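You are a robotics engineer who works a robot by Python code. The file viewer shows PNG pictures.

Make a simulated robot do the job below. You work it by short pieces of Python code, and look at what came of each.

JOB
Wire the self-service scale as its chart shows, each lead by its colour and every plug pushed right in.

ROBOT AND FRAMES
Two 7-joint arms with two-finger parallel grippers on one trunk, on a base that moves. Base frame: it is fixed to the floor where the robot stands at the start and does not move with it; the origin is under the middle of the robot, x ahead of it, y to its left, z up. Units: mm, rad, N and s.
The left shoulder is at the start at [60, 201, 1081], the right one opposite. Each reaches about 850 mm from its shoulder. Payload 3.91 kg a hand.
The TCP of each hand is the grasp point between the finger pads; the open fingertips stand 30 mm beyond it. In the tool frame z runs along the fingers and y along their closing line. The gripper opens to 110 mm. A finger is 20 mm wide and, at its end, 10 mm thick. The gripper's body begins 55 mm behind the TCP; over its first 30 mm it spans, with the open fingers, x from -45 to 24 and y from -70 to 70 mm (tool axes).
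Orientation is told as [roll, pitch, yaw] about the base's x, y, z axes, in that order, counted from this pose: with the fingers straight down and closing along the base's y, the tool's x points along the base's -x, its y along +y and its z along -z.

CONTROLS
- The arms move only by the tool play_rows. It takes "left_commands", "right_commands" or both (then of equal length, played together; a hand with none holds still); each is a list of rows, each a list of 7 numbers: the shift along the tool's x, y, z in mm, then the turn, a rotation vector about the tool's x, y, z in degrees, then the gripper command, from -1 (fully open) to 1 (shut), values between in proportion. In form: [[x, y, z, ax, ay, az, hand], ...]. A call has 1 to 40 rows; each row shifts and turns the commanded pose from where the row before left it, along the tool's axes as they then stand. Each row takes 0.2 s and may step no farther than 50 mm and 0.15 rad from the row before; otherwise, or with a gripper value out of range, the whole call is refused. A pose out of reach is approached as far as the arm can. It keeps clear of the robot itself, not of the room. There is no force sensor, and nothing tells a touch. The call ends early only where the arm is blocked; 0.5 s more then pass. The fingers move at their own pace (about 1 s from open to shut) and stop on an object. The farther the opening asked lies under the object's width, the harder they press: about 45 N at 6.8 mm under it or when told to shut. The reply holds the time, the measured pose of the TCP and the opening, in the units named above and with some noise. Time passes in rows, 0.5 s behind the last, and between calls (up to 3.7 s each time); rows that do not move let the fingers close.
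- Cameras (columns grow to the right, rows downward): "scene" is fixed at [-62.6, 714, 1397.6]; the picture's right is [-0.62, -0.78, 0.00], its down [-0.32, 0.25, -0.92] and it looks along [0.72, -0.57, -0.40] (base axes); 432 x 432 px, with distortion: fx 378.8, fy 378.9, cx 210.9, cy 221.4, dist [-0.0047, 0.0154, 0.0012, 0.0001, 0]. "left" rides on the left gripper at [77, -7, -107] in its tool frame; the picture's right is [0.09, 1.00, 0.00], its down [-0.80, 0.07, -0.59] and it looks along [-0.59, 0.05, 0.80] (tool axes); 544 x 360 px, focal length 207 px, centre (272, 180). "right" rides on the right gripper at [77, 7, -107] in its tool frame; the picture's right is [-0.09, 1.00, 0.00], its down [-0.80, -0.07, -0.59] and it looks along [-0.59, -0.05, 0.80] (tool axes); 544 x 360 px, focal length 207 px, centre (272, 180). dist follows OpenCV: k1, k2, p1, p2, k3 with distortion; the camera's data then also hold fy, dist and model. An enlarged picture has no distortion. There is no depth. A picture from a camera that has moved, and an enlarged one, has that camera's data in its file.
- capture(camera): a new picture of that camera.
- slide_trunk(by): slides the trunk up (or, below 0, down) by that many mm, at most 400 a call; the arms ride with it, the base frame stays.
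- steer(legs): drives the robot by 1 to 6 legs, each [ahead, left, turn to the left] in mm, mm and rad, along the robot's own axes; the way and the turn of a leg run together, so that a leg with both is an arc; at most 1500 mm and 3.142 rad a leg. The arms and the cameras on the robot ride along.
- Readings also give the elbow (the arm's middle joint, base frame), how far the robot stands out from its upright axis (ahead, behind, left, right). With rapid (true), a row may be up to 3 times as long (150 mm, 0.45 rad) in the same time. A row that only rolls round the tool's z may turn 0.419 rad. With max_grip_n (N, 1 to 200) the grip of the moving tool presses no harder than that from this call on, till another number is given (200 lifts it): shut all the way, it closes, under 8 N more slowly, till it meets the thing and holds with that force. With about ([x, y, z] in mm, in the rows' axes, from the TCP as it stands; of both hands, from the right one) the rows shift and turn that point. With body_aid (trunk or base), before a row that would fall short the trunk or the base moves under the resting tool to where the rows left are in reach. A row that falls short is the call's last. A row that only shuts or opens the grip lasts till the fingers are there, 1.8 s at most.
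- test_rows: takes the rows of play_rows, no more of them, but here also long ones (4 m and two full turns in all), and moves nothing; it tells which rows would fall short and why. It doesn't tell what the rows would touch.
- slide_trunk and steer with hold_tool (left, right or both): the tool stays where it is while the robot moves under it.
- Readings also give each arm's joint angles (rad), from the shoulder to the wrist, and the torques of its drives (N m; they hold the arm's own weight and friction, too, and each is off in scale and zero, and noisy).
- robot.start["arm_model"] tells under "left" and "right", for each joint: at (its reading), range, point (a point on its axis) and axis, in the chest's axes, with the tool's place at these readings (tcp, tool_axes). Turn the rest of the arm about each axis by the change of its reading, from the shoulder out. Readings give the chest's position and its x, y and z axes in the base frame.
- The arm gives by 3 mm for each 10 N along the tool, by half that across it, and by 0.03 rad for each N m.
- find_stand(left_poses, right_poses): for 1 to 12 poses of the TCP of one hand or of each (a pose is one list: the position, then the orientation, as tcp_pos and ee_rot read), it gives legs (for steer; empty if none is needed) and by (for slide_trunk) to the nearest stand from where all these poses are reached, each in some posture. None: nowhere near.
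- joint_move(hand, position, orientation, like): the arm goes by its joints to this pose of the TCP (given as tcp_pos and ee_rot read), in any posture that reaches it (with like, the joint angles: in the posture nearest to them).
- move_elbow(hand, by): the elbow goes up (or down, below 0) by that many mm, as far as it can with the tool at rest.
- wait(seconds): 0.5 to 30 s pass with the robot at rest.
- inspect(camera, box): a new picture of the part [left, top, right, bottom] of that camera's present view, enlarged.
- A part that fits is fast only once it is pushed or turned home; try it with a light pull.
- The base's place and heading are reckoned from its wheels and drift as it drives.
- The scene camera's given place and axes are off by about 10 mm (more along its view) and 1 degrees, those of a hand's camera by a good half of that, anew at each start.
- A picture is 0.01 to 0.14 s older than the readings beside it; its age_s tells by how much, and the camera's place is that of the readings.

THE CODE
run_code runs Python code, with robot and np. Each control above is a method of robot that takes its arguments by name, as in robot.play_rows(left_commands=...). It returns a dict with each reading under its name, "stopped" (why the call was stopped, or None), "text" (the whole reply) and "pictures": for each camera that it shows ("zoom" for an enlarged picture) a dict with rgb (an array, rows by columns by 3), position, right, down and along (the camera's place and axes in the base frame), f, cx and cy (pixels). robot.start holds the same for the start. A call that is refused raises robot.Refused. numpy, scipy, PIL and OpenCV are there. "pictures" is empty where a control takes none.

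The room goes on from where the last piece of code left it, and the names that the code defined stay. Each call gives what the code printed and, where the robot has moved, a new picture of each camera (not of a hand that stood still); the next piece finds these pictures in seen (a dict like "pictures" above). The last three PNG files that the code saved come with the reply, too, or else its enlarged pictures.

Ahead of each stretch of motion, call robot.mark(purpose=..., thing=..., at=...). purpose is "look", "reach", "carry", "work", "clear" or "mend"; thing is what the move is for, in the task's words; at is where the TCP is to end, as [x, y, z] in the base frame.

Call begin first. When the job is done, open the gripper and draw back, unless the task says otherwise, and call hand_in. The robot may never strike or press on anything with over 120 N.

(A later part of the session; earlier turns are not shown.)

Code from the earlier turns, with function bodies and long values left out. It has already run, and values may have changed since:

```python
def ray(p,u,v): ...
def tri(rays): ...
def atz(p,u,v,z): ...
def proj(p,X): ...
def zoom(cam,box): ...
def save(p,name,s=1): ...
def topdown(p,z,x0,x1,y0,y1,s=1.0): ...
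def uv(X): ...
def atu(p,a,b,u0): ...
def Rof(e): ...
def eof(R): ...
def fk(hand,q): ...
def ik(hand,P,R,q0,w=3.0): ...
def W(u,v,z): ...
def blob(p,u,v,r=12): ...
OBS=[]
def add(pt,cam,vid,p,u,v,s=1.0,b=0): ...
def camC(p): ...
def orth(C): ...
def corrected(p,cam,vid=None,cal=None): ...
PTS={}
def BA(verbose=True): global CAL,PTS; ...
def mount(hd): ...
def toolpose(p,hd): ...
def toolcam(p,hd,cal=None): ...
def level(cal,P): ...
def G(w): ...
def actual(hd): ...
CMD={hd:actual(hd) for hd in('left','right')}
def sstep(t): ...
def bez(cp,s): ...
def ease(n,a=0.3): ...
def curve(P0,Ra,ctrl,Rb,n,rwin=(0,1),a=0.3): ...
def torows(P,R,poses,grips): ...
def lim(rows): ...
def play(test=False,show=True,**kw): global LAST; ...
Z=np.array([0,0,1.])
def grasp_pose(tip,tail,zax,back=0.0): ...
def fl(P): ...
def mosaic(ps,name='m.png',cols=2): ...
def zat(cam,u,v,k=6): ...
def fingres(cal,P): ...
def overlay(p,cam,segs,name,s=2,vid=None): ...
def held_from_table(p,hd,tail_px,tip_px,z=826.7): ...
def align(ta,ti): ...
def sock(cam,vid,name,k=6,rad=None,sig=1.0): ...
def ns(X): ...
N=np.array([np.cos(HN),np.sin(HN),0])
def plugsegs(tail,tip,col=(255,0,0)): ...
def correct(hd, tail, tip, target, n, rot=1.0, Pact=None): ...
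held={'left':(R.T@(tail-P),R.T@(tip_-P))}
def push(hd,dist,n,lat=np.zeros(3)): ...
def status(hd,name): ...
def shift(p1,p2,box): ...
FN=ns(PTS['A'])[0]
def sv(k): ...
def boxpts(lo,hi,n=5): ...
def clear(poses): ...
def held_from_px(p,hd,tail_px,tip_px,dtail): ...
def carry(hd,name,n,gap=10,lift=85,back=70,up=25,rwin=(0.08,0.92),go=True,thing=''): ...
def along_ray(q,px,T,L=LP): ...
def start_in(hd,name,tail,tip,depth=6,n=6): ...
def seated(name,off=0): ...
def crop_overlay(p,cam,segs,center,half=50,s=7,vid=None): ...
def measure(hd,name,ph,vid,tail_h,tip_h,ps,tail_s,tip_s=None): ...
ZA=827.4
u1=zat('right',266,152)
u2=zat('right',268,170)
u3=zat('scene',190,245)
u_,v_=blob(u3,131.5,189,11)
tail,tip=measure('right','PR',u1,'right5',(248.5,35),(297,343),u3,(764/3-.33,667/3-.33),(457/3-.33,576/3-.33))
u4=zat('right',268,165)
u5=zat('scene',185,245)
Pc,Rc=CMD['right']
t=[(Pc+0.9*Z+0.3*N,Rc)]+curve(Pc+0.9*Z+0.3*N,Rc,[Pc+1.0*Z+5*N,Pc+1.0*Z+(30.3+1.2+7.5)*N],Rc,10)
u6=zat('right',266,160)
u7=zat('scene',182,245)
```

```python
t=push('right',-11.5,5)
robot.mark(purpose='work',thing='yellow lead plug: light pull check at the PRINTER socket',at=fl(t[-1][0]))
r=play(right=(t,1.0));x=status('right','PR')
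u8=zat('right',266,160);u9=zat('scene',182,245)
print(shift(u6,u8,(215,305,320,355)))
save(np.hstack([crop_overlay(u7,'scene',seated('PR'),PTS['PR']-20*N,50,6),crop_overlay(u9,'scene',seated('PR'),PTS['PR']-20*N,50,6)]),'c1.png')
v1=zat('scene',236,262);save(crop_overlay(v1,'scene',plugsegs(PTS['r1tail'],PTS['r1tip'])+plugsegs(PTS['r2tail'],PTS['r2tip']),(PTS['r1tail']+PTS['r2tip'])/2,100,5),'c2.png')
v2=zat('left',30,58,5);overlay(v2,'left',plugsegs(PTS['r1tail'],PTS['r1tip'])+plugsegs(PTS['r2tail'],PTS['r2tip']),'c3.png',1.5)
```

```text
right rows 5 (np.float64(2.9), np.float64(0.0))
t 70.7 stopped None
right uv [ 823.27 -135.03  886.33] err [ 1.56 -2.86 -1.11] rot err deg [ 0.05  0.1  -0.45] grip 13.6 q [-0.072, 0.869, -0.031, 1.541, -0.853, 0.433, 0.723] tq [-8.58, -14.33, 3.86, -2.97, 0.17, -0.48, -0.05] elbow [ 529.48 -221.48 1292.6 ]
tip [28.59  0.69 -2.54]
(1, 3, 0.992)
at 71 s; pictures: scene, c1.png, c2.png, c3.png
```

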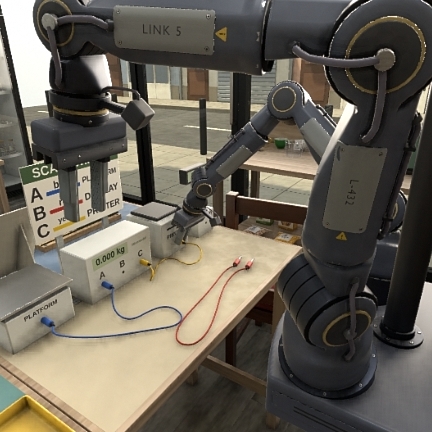

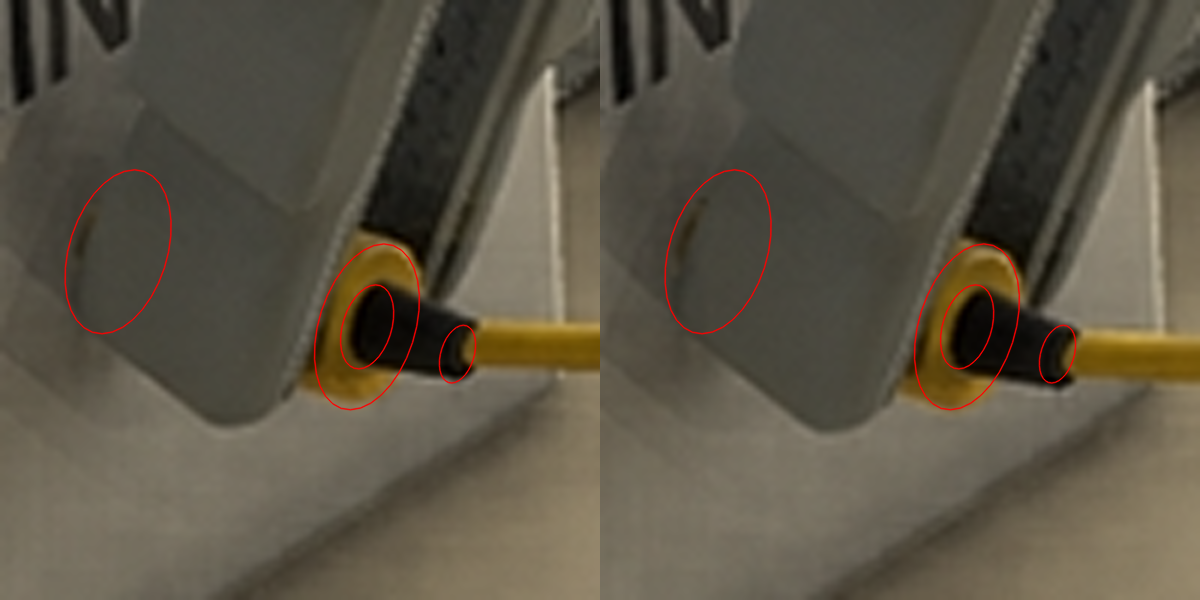

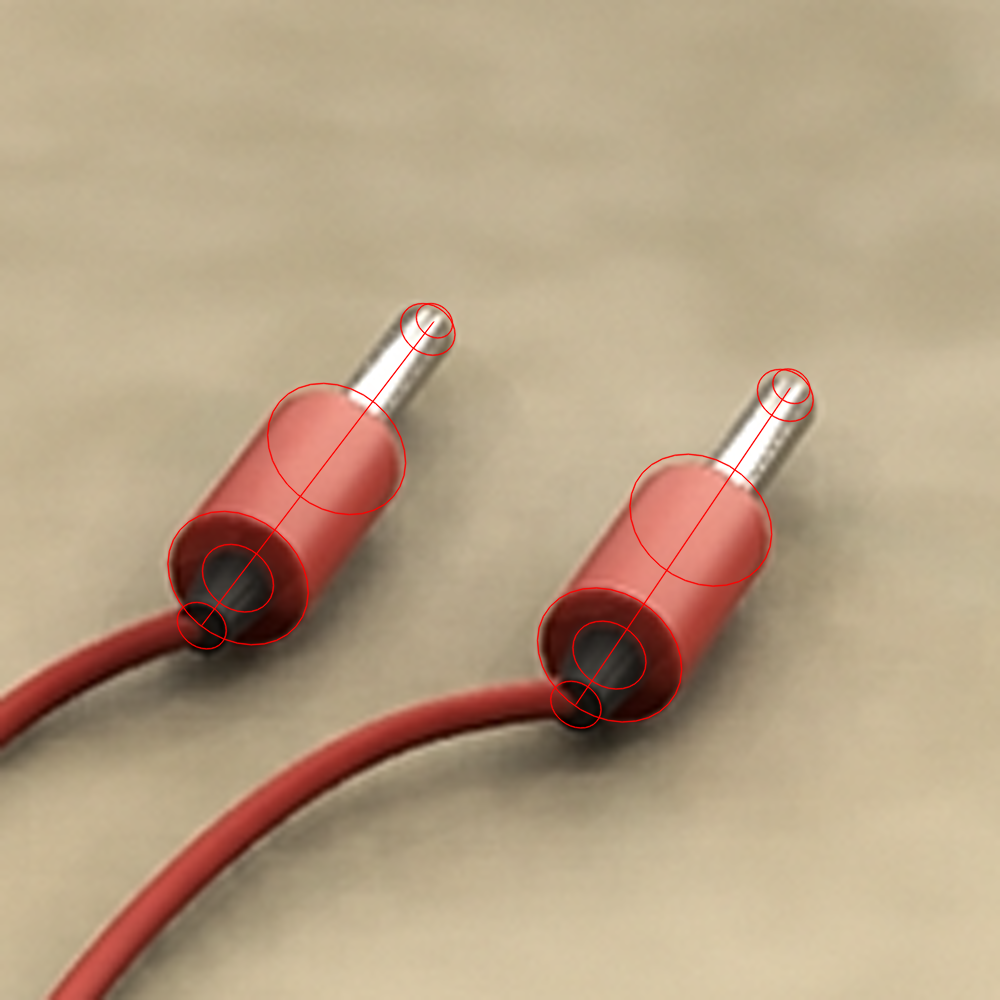

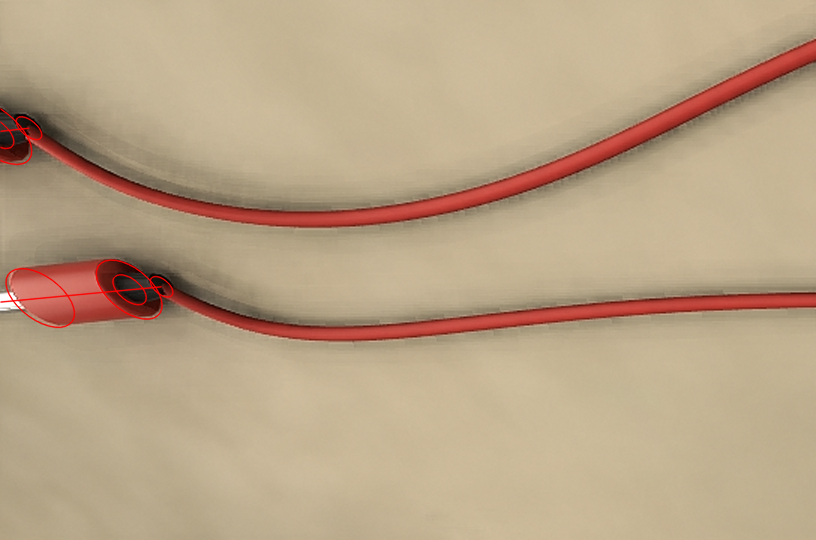

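```python
Pr,Rr_,dr=grasp_pose(PTS['r2tip'],PTS['r2tail'],ZA+1.0,back=2.3);print(uv(Pr),np.degrees(eof(Rr_)))
Pg=Pr+W(1.5,2.3,-0.2)
Pc,Rc=CMD['right']
t=curve(Pc,Rc,[Pc-130*Rc[:,2],Pg-150*Rr_[:,2]+10*Z,Pg],Rr_,22,(0.14,0.8))
print(clear(t[2:]));rr=play(test=True,right=(t,G(29)))
def show_grasp(hd,tail,tip,w,sc):
    a=zat(hd,266,152);b=zat('scene',*sc)
    overlay(a,hd,plugsegs(tail,tip),'c1.png',2)
    P,R=actual(hd)
    segs=[((255,0,0),[P+R@np.array(v) for v in [(10,y,0),(10,y,30),(-10,y,30),(-10,y,0)]]) for y in(-w/2-.5,w/2+.5,-w/2-10,w/2+10)]+[((0,255,0),[tail,tip])]
    save(crop_overlay(b,'scene',segs,P+R@[0,0,20],90,5),'c2.png');return a,b
if 'every row' in rr['text'] and min(clear(t[2:]).values())>5 and lim(torows(Pc,Rc,t,0))[1]<0.15:
    robot.mark(purpose='clear',thing='yellow lead plug in the PRINTER socket',at=fl(Pc))
    r=play(right=([(Pc,Rc)],G(29)))
    robot.mark(purpose='reach',thing='red lead plug',at=fl(Pg))
    r=play(right=(t,G(29)))
    w1,w2=show_grasp('right',PTS['r2tail'],PTS['r2tip'],29,(236,258))
```

```text
[ 643.71 -155.44  853.3 ] [  0.   -25.   -63.95]
{'main': 49.8, 'plat': 322.7, 'pan': 307.3, 'pr': 14.9, 'di': 86.7, 'head': 58.8, 'chart': 129.6}
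right rows 22 (np.float64(17.5), np.float64(0.124))
every row is in reach
right rows 1 (np.float64(0.0), np.float64(0.0))
t 71.6 stopped None
right uv [ 819.85 -133.02  887.37] err [-1.86 -0.85 -0.06] rot err deg [-0.13  0.04  0.16] grip 29.4 q [-0.073, 0.867, -0.031, 1.548, -0.855, 0.429, 0.719] tq [-5.55, -13.99, 2.52, -4.88, -0.09, -0.35, -0.02] elbow [ 527.34 -221.98 1293.  ]
right rows 22 (np.float64(17.5), np.float64(0.124))
t 76.5 stopped None
right uv [ 644.38 -156.18  852.83] err [-0.84 -3.04 -0.27] rot err deg [-0.06  0.46 -0.13] grip 29.4 q [-0.585, 0.939, -0.492, 1.913, -0.695, 0.616, 2.279] tq [-4.62, -11.22, -0.62, -2.98, -0.22, 0.19, 0.0] elbow [ 498.72  -87.12 1322.2 ]
at 76 s; pictures: scene, right, c1.png, c2.png
```

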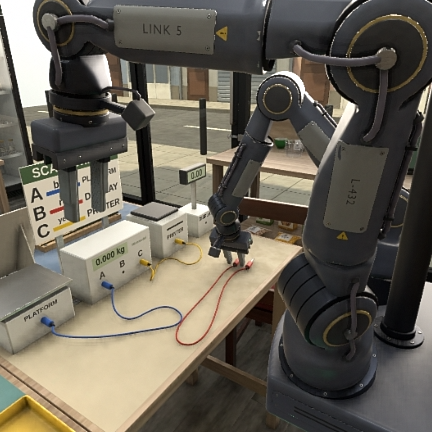

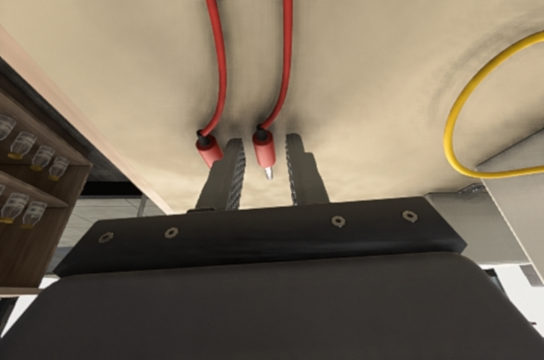

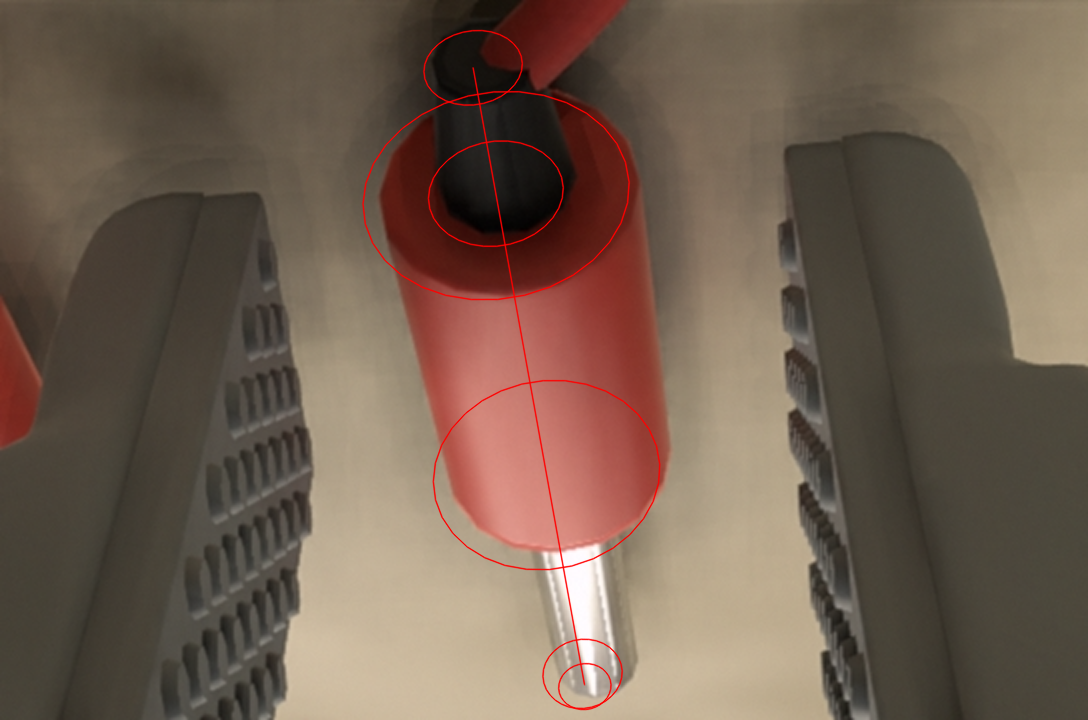

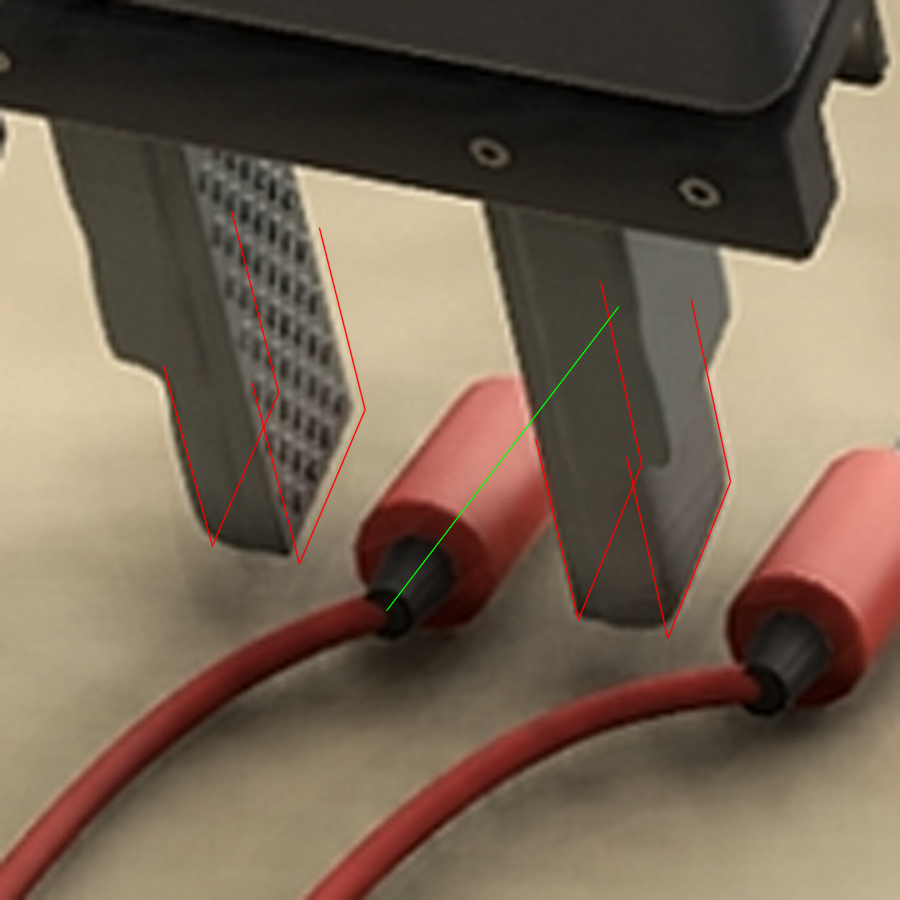

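```python
Pc,Rc=CMD['right'];Pn=Pc-1.1*dr
robot.mark(purpose='reach',thing='red lead plug',at=fl(Pn))
r=play(right=([(Pn,Rc),(Pn,Rc)],[G(24),1.0]))
w3=zat('right',266,152);save(w3,'c1.png',2)
```

```text
right rows 2 (np.float64(1.1), np.float64(0.0))
t 77.3 stopped None
right uv [ 644.13 -154.85  852.67] err [-0.91 -2.79 -0.43] rot err deg [ 0.14  0.27 -0.22] grip 12.8 q [-0.588, 0.935, -0.494, 1.916, -0.695, 0.614, 2.283] tq [-4.9, -11.12, -0.43, -2.65, -0.2, 0.27, 0.02] elbow [ 493.29  -92.57 1322.8 ]
at 77 s; pictures: scene, right, c1.png
```

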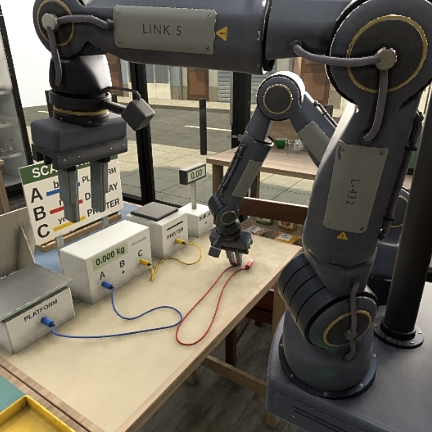

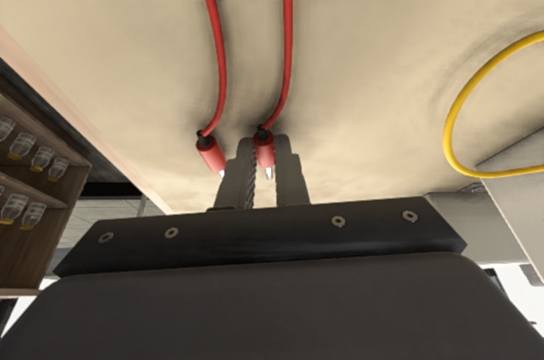

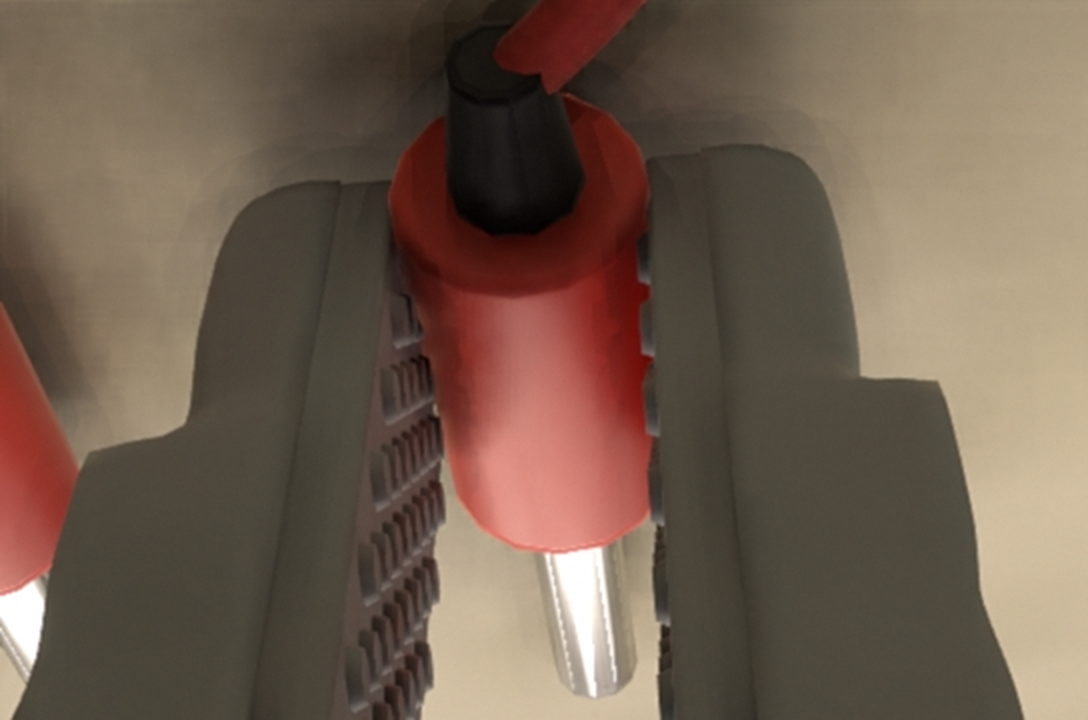

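```python
held['right']=held_from_px(w3,'right',(248,31.5),(298.5,340),134.8);print(held['right'])
def carry2(hd,name,n,gap,ctrl,off,rwin,thing):
    ta,ti=held[hd];Ri=align(ta,ti);Pi=PTS[name]-gap*N-Ri@ti+off;print('target',ns(Pi),np.degrees(eof(Ri)))
    Pc,Rc=CMD[hd];t=curve(Pc,Rc,[Pc+ctrl[0],Pi+ctrl[1],Pi],Ri,n,rwin)
    print(clear(t),'max tip n',max(ns(p_+r_@ti)[0] for p_,r_ in t)-FN)
    for p_,r_ in t[::3]: print('  ',uv(p_),uv(p_+r_@ti))
    rows=torows(Pc,Rc,t,1.0);rr=robot.test_rows(**{hd+'_commands':rows});print(rr['text'],lim(rows))
    if 'every row' in rr['text'] and min(clear(t).values())>10:
        robot.mark(purpose='carry',thing=thing,at=fl(Pi));return play(**{hd:(t,1.0)})
r=carry2('right','B',20,11,(100*Z,-130*N+35*Z),W(0.6,1.8,-1.2),(0.08,0.8),'red lead plug to socket B')
status('right','B')
x1=zat('right',266,152);x2=zat('right',268,170);x3=zat('scene',135,275)
save(x1,'c1.png',2);save(x2,'c2.png',2);save(x3,'c3.png',3)
```

```text
(array([21.13,  0.88, 18.61]), array([-39.98,   0.78,  46.56]))
target [785.77 102.78 886.41] [  0.   -24.58  16.58]
{'main': 44.0, 'plat': 116.8, 'pan': 101.0, 'pr': 108.8, 'di': 166.6, 'head': 182.2, 'chart': 154.0} max tip n -9.912051287309055
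   [ 645.04 -151.99  856.  ] [ 654.62 -207.08  830.69]
   [ 646.31 -135.61  890.92] [ 660.39 -189.71  865.59]
   [654.73 -77.51 916.07] [ 687.09 -123.04  890.64]
   [671.77 -13.44 920.14] [718.48 -43.98 894.59]
   [700.72  45.82 912.92] [755.32  34.48 887.26]
   [746.95  87.44 897.96] [802.68  87.81 872.24]
   [783.84  95.9  887.16] [839.57  96.28 861.45]
every row is in reach (np.float64(22.2), np.float64(0.125))
right rows 20 (np.float64(22.2), np.float64(0.125))
t 81.8 stopped None
right uv [785.63  93.86 886.19] err [-1.   -2.06 -0.22] rot err deg [-0.04 -0.11 -0.12] grip 12.8 q [-0.529, 1.1, -0.035, 1.388, -0.901, 0.618, 1.194] tq [-5.63, -16.03, 1.64, -5.14, -0.3, -0.26, -0.04] elbow [ 529.83  -73.62 1279.3 ]
tip [-11.35  -0.39  -1.31]
at 82 s; pictures: scene, right, c1.png, c2.png, c3.png
```

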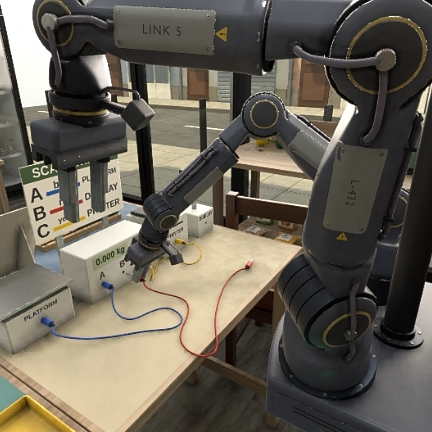

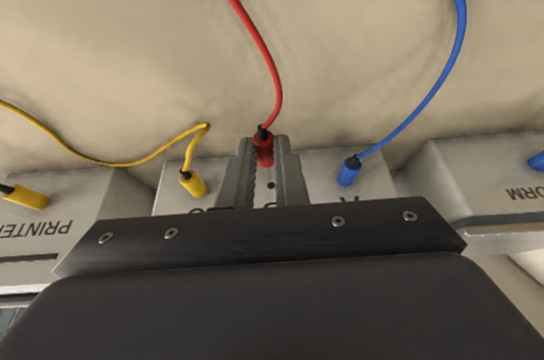

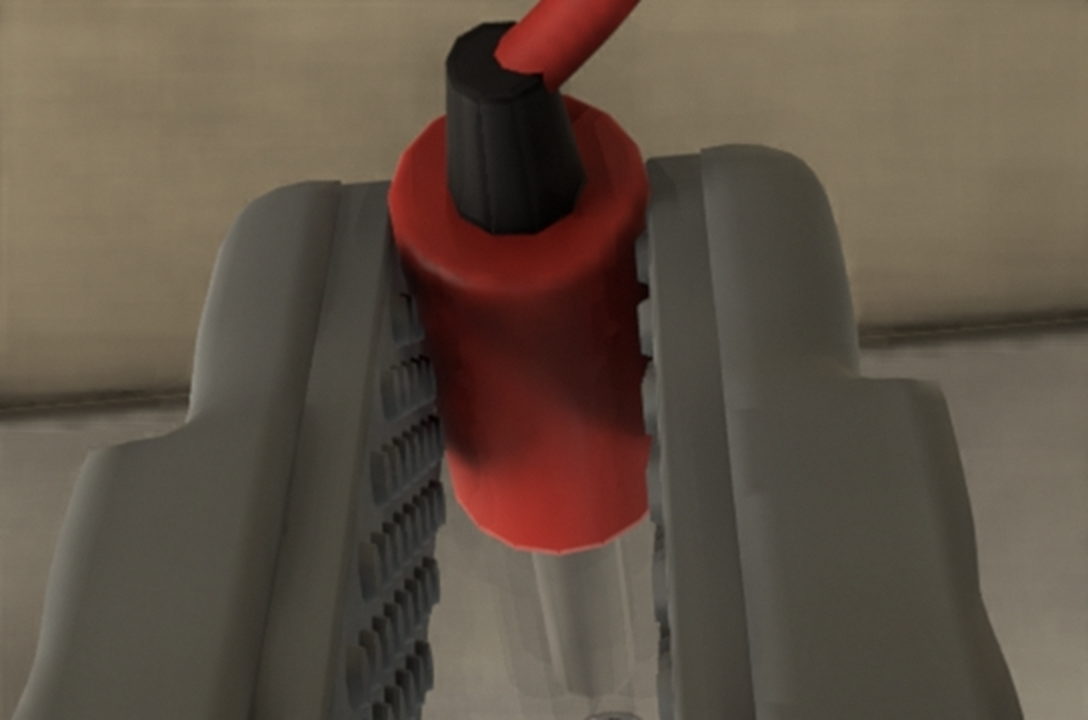

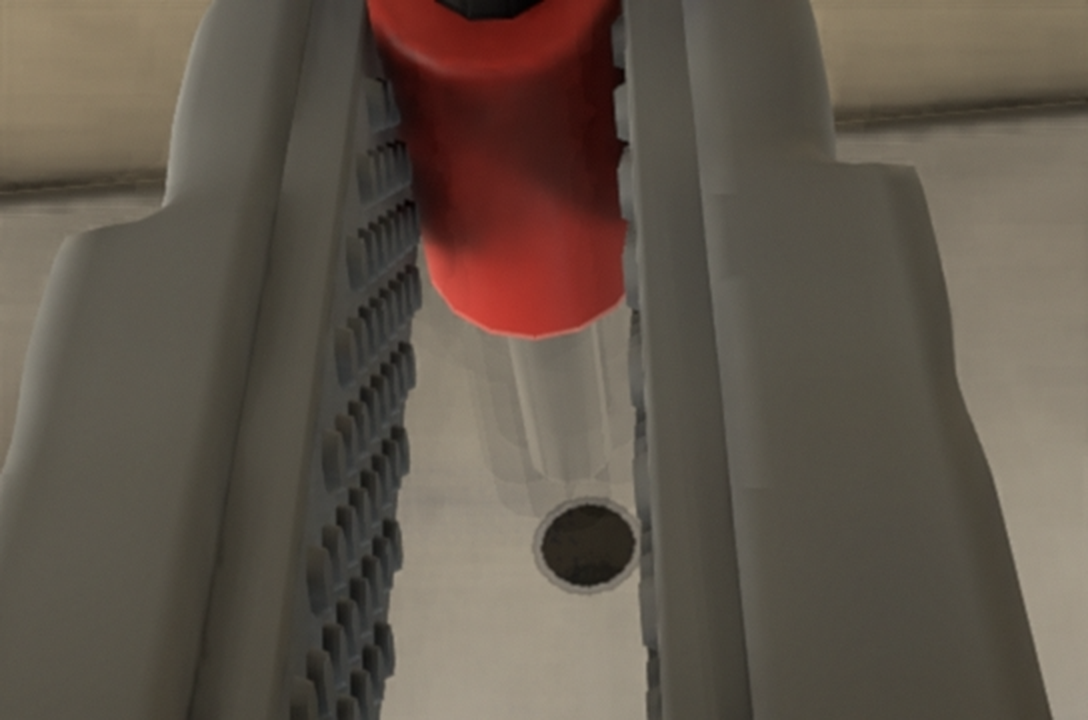

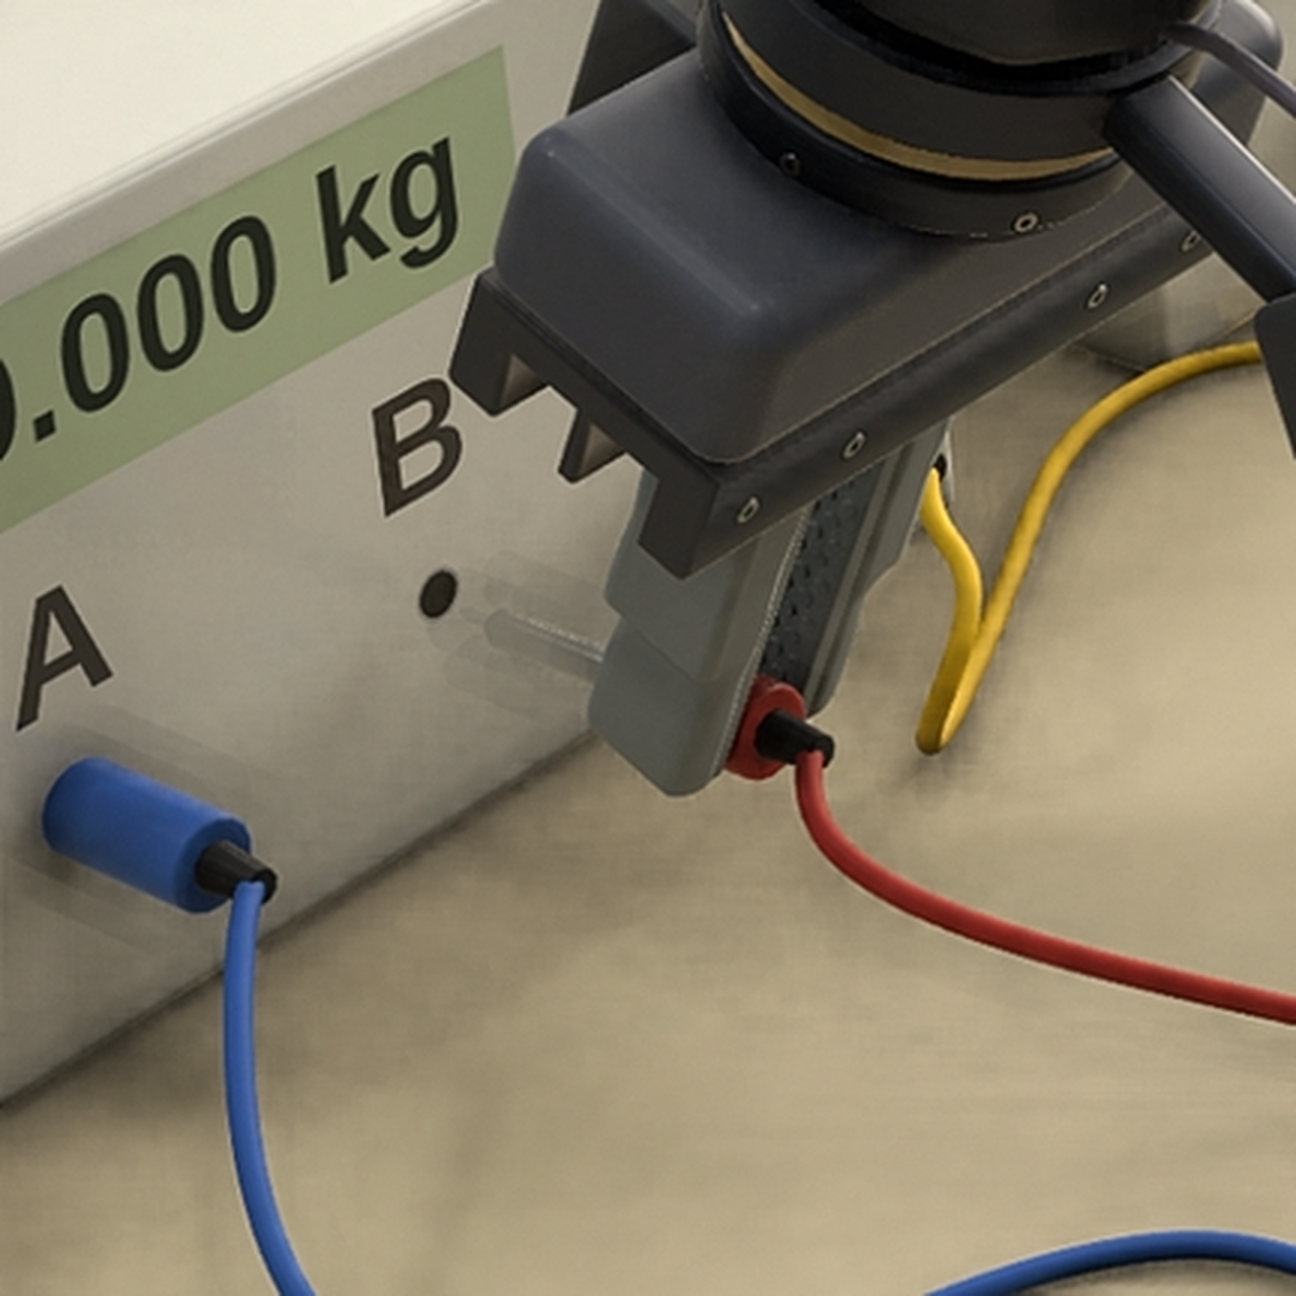

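```python
OBS.append(('B','right','right6',x2,588/2-.25,545/2-.25,0.7))
s=BA(False);print(CAL['right6'],ns(PTS['B']))
tail,tip=measure('right','B',x1,'right6',(248,30.5),(297.5,340),x3,(819/3-.33,750/3-.33),(489/3-.33,626/3-.33))
```

```text
[ 0.07  0.07 -0.   -0.    0.   -0.  ] [851.9  101.8  861.84]
tail [-78.27  -0.08  -1.43] [0.12 0.12] dist 135.02788319060184
tip by length [-11.07  -0.38  -1.25]
tip tri [-9.94 -0.37 -2.28] [0.36 0.36]
at 82 s; pictures: c1.png, c2.png
```

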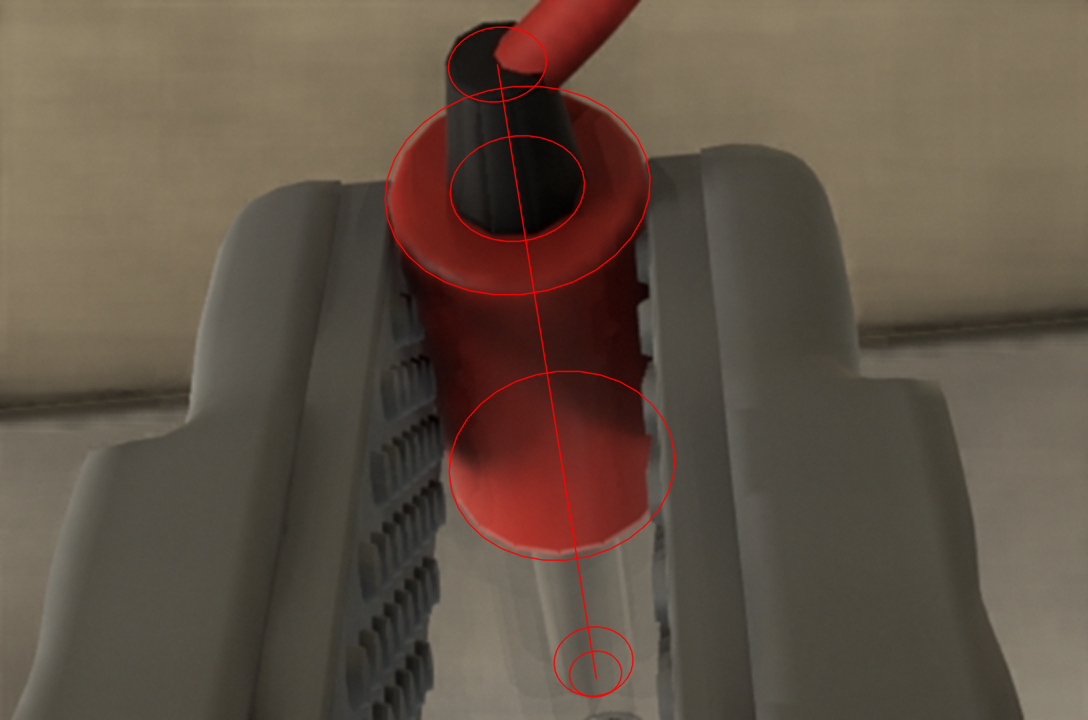

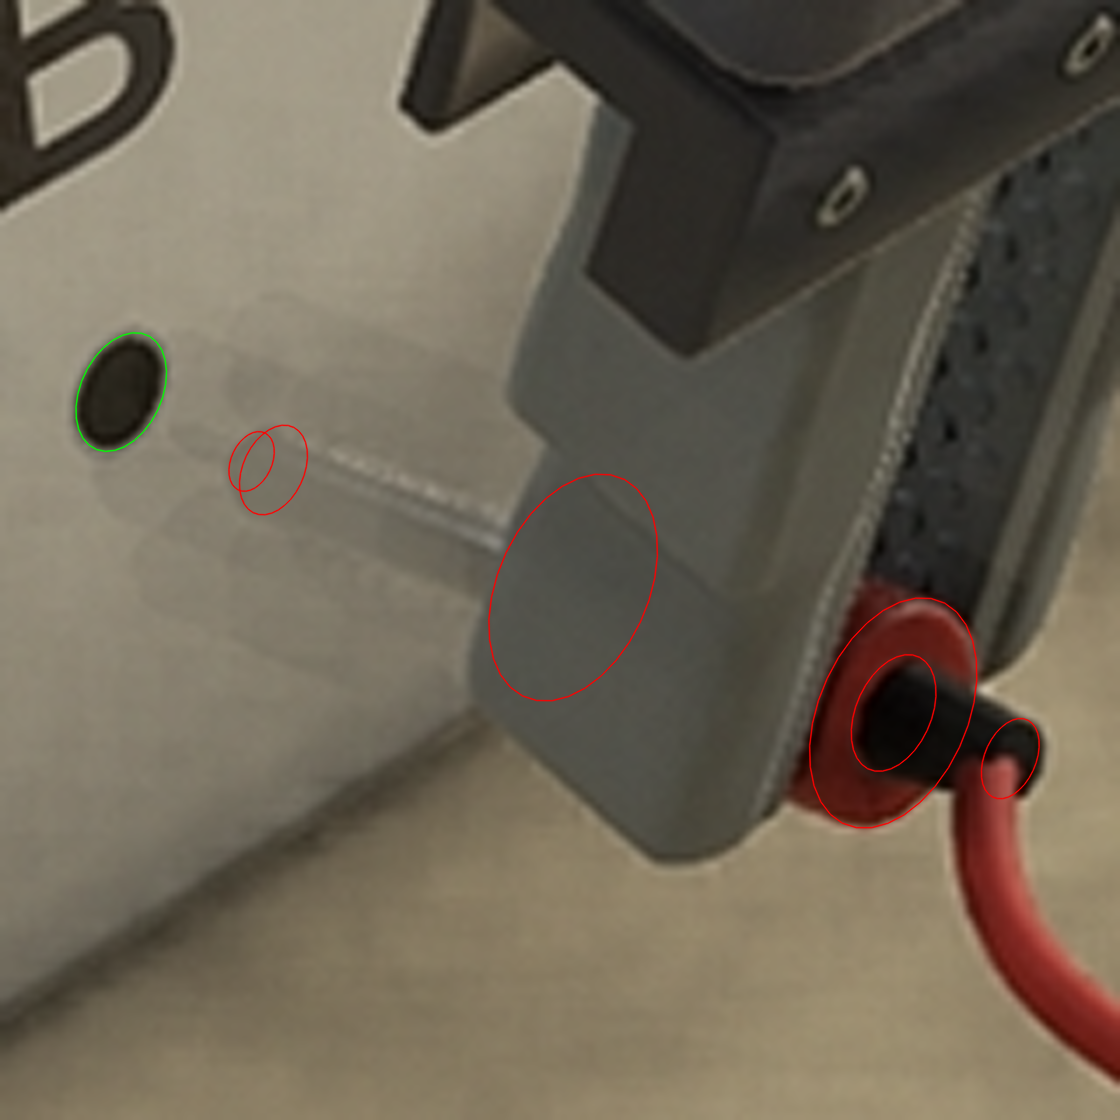

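```python
t=start_in('right','B',tail,tip-0.15*Z,depth=5.5)
robot.mark(purpose='work',thing='red lead plug into socket B',at=fl(t[-1][0]))
r=play(right=(t,1.0));x=status('right','B')
x4=zat('right',266,152);save(x4,'c1.png',2)
```

```text
lat [0.   0.13 1.51] fwd 15.825171578162486 rot 0.47671615310153825
right rows 6 (np.float64(3.4), np.float64(0.004))
t 83.2 stopped None
right uv [802.69  95.33 887.29] err [ 0.23 -0.58 -0.63] rot err deg [-0.05  0.3  -0.3 ] grip 12.8 q [-0.487, 1.129, 0.009, 1.312, -0.909, 0.66, 1.15] tq [-6.75, -15.67, 1.57, -5.07, -0.24, -0.33, 0.04] elbow [ 539.24  -79.43 1268.3 ]
tip [ 6.53  1.3  -0.82]
at 83 s; pictures: scene, right, c1.png
```

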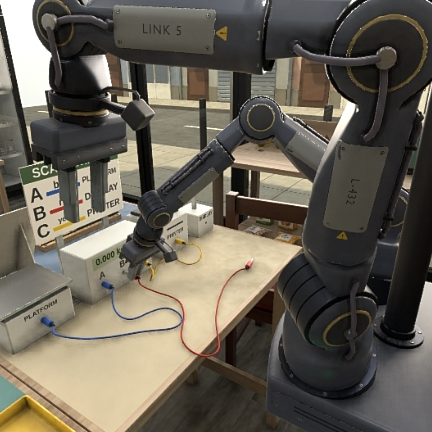

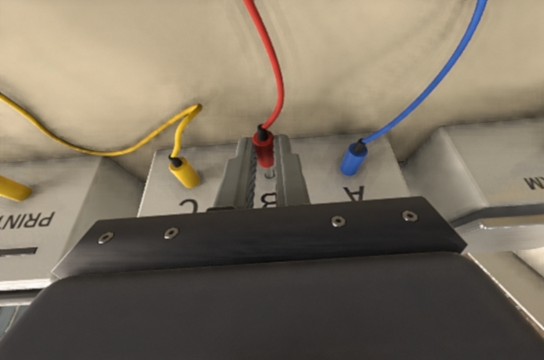

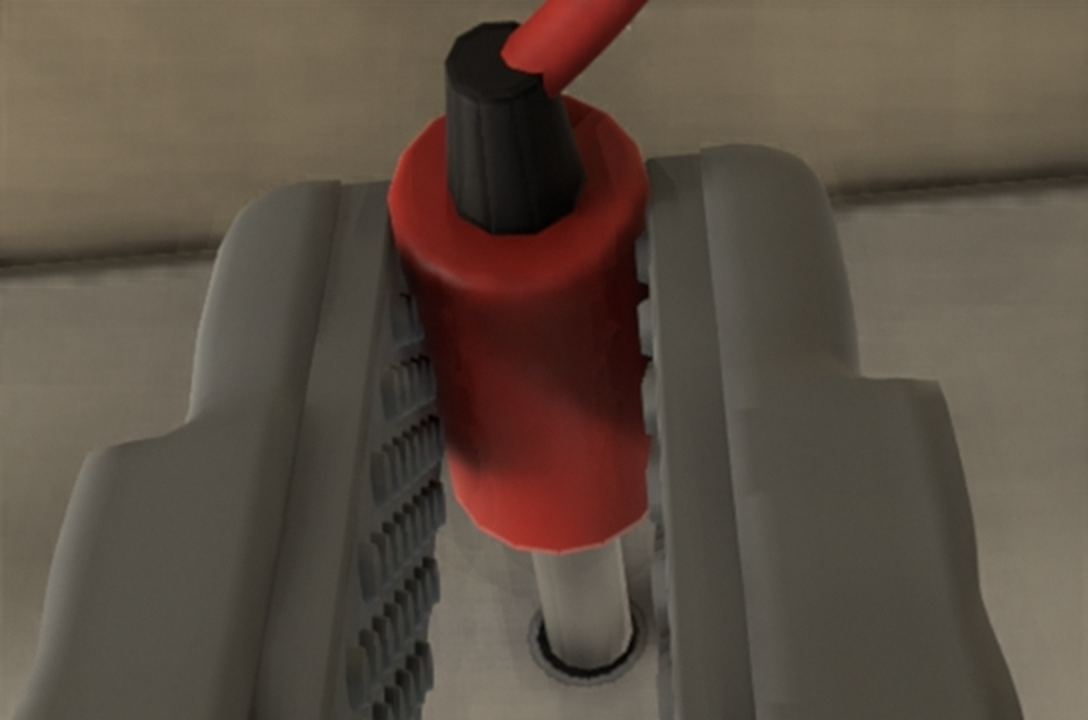

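```python
t=push('right',30.4-5.9+7.8,9)
robot.mark(purpose='work',thing='red lead plug: press home in socket B',at=fl(t[-1][0]))
r=play(right=(t,1.0));x=status('right','B')
x5=zat('right',266,160);x6=zat('scene',128,274);save(x5,'c1.png',2)
save(crop_overlay(x6,'scene',seated('B'),PTS['B']-20*N,55,7),'c2.png')
```

```text
right rows 9 (np.float64(4.6), np.float64(0.0))
t 85.3 stopped None
right uv [826.74  94.88 888.38] err [-8.02 -0.75  0.46] rot err deg [-0.13  1.25 -0.45] grip 12.8 q [-0.44, 1.183, 0.052, 1.175, -0.862, 0.731, 1.04] tq [-3.54, -18.75, -0.18, -11.75, -2.19, -2.73, -0.06] elbow [ 549.69  -83.56 1247.1 ]
tip [30.15  0.88 -0.67]
at 85 s; pictures: scene, right, c1.png, c2.png
```

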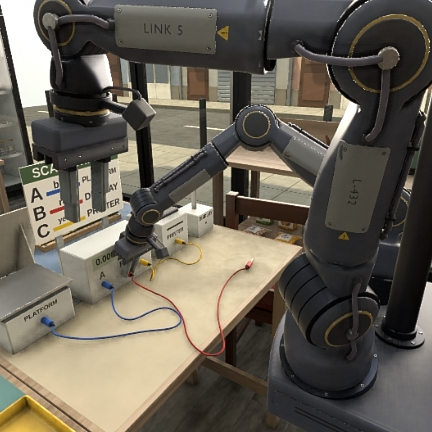

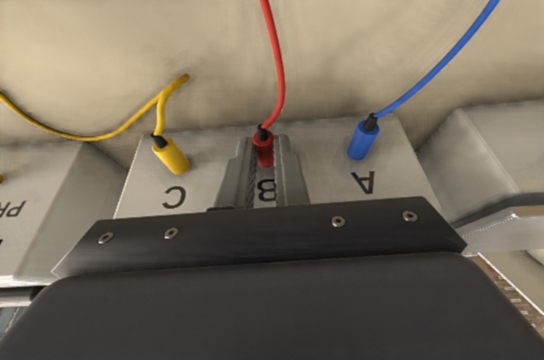

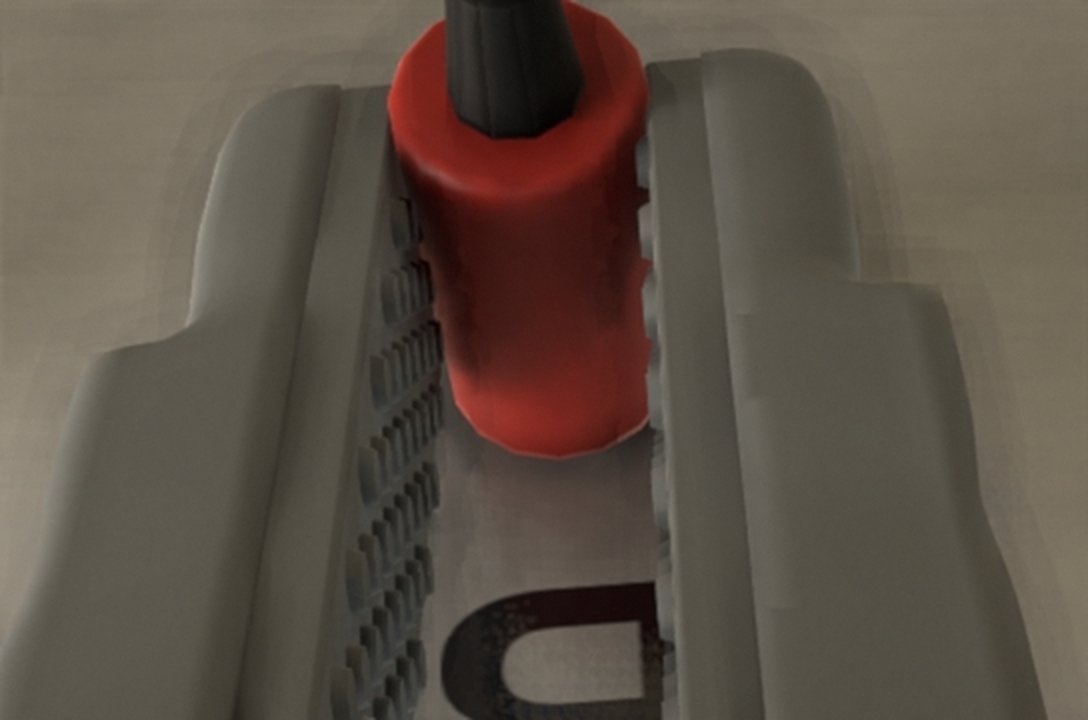

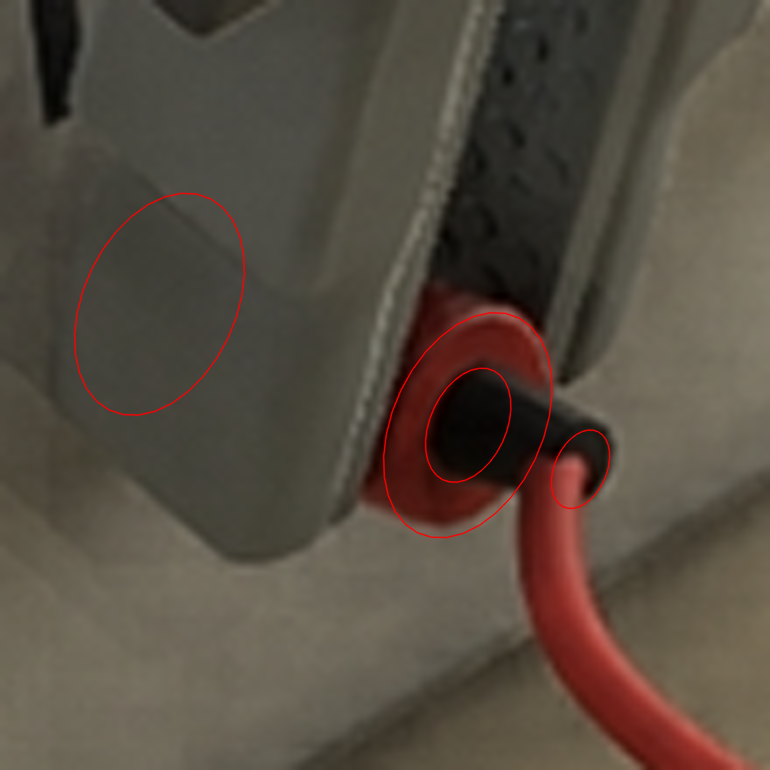

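```python
t=push('right',-11.5,5)
robot.mark(purpose='work',thing='red lead plug: light pull check at socket B',at=fl(t[-1][0]))
r=play(right=(t,1.0));x=status('right','B')
x7=zat('right',266,160);x8=zat('scene',128,274)
print(shift(x5,x7,(215,285,320,350)))
save(np.hstack([crop_overlay(x6,'scene',seated('B'),PTS['B']-20*N,50,6),crop_overlay(x8,'scene',seated('B'),PTS['B']-20*N,50,6)]),'c1.png')
v3=zat('scene',240,266);save(crop_overlay(v3,'scene',plugsegs(PTS['r1tail'],PTS['r1tip']),(PTS['r1tail']+PTS['r1tip'])/2,80,6),'c2.png')
v4=zat('left',60,50,3);save(v4,'c3.png',1.5)
```

```text
right rows 5 (np.float64(2.9), np.float64(0.0))
t 86.4 stopped None
right uv [825.53  94.89 888.88] err [ 2.27 -0.84  0.96] rot err deg [ 0.    0.35 -0.19] grip 12.8 q [-0.452, 1.169, 0.033, 1.21, -0.878, 0.7, 1.068] tq [-8.02, -17.17, 2.57, -5.05, -0.25, -0.25, 0.04] elbow [ 550.24  -83.11 1252.6 ]
tip [29.35  1.18  0.72]
(1, 3, 0.994)
at 86 s; pictures: scene, c1.png, c2.png, c3.png
```

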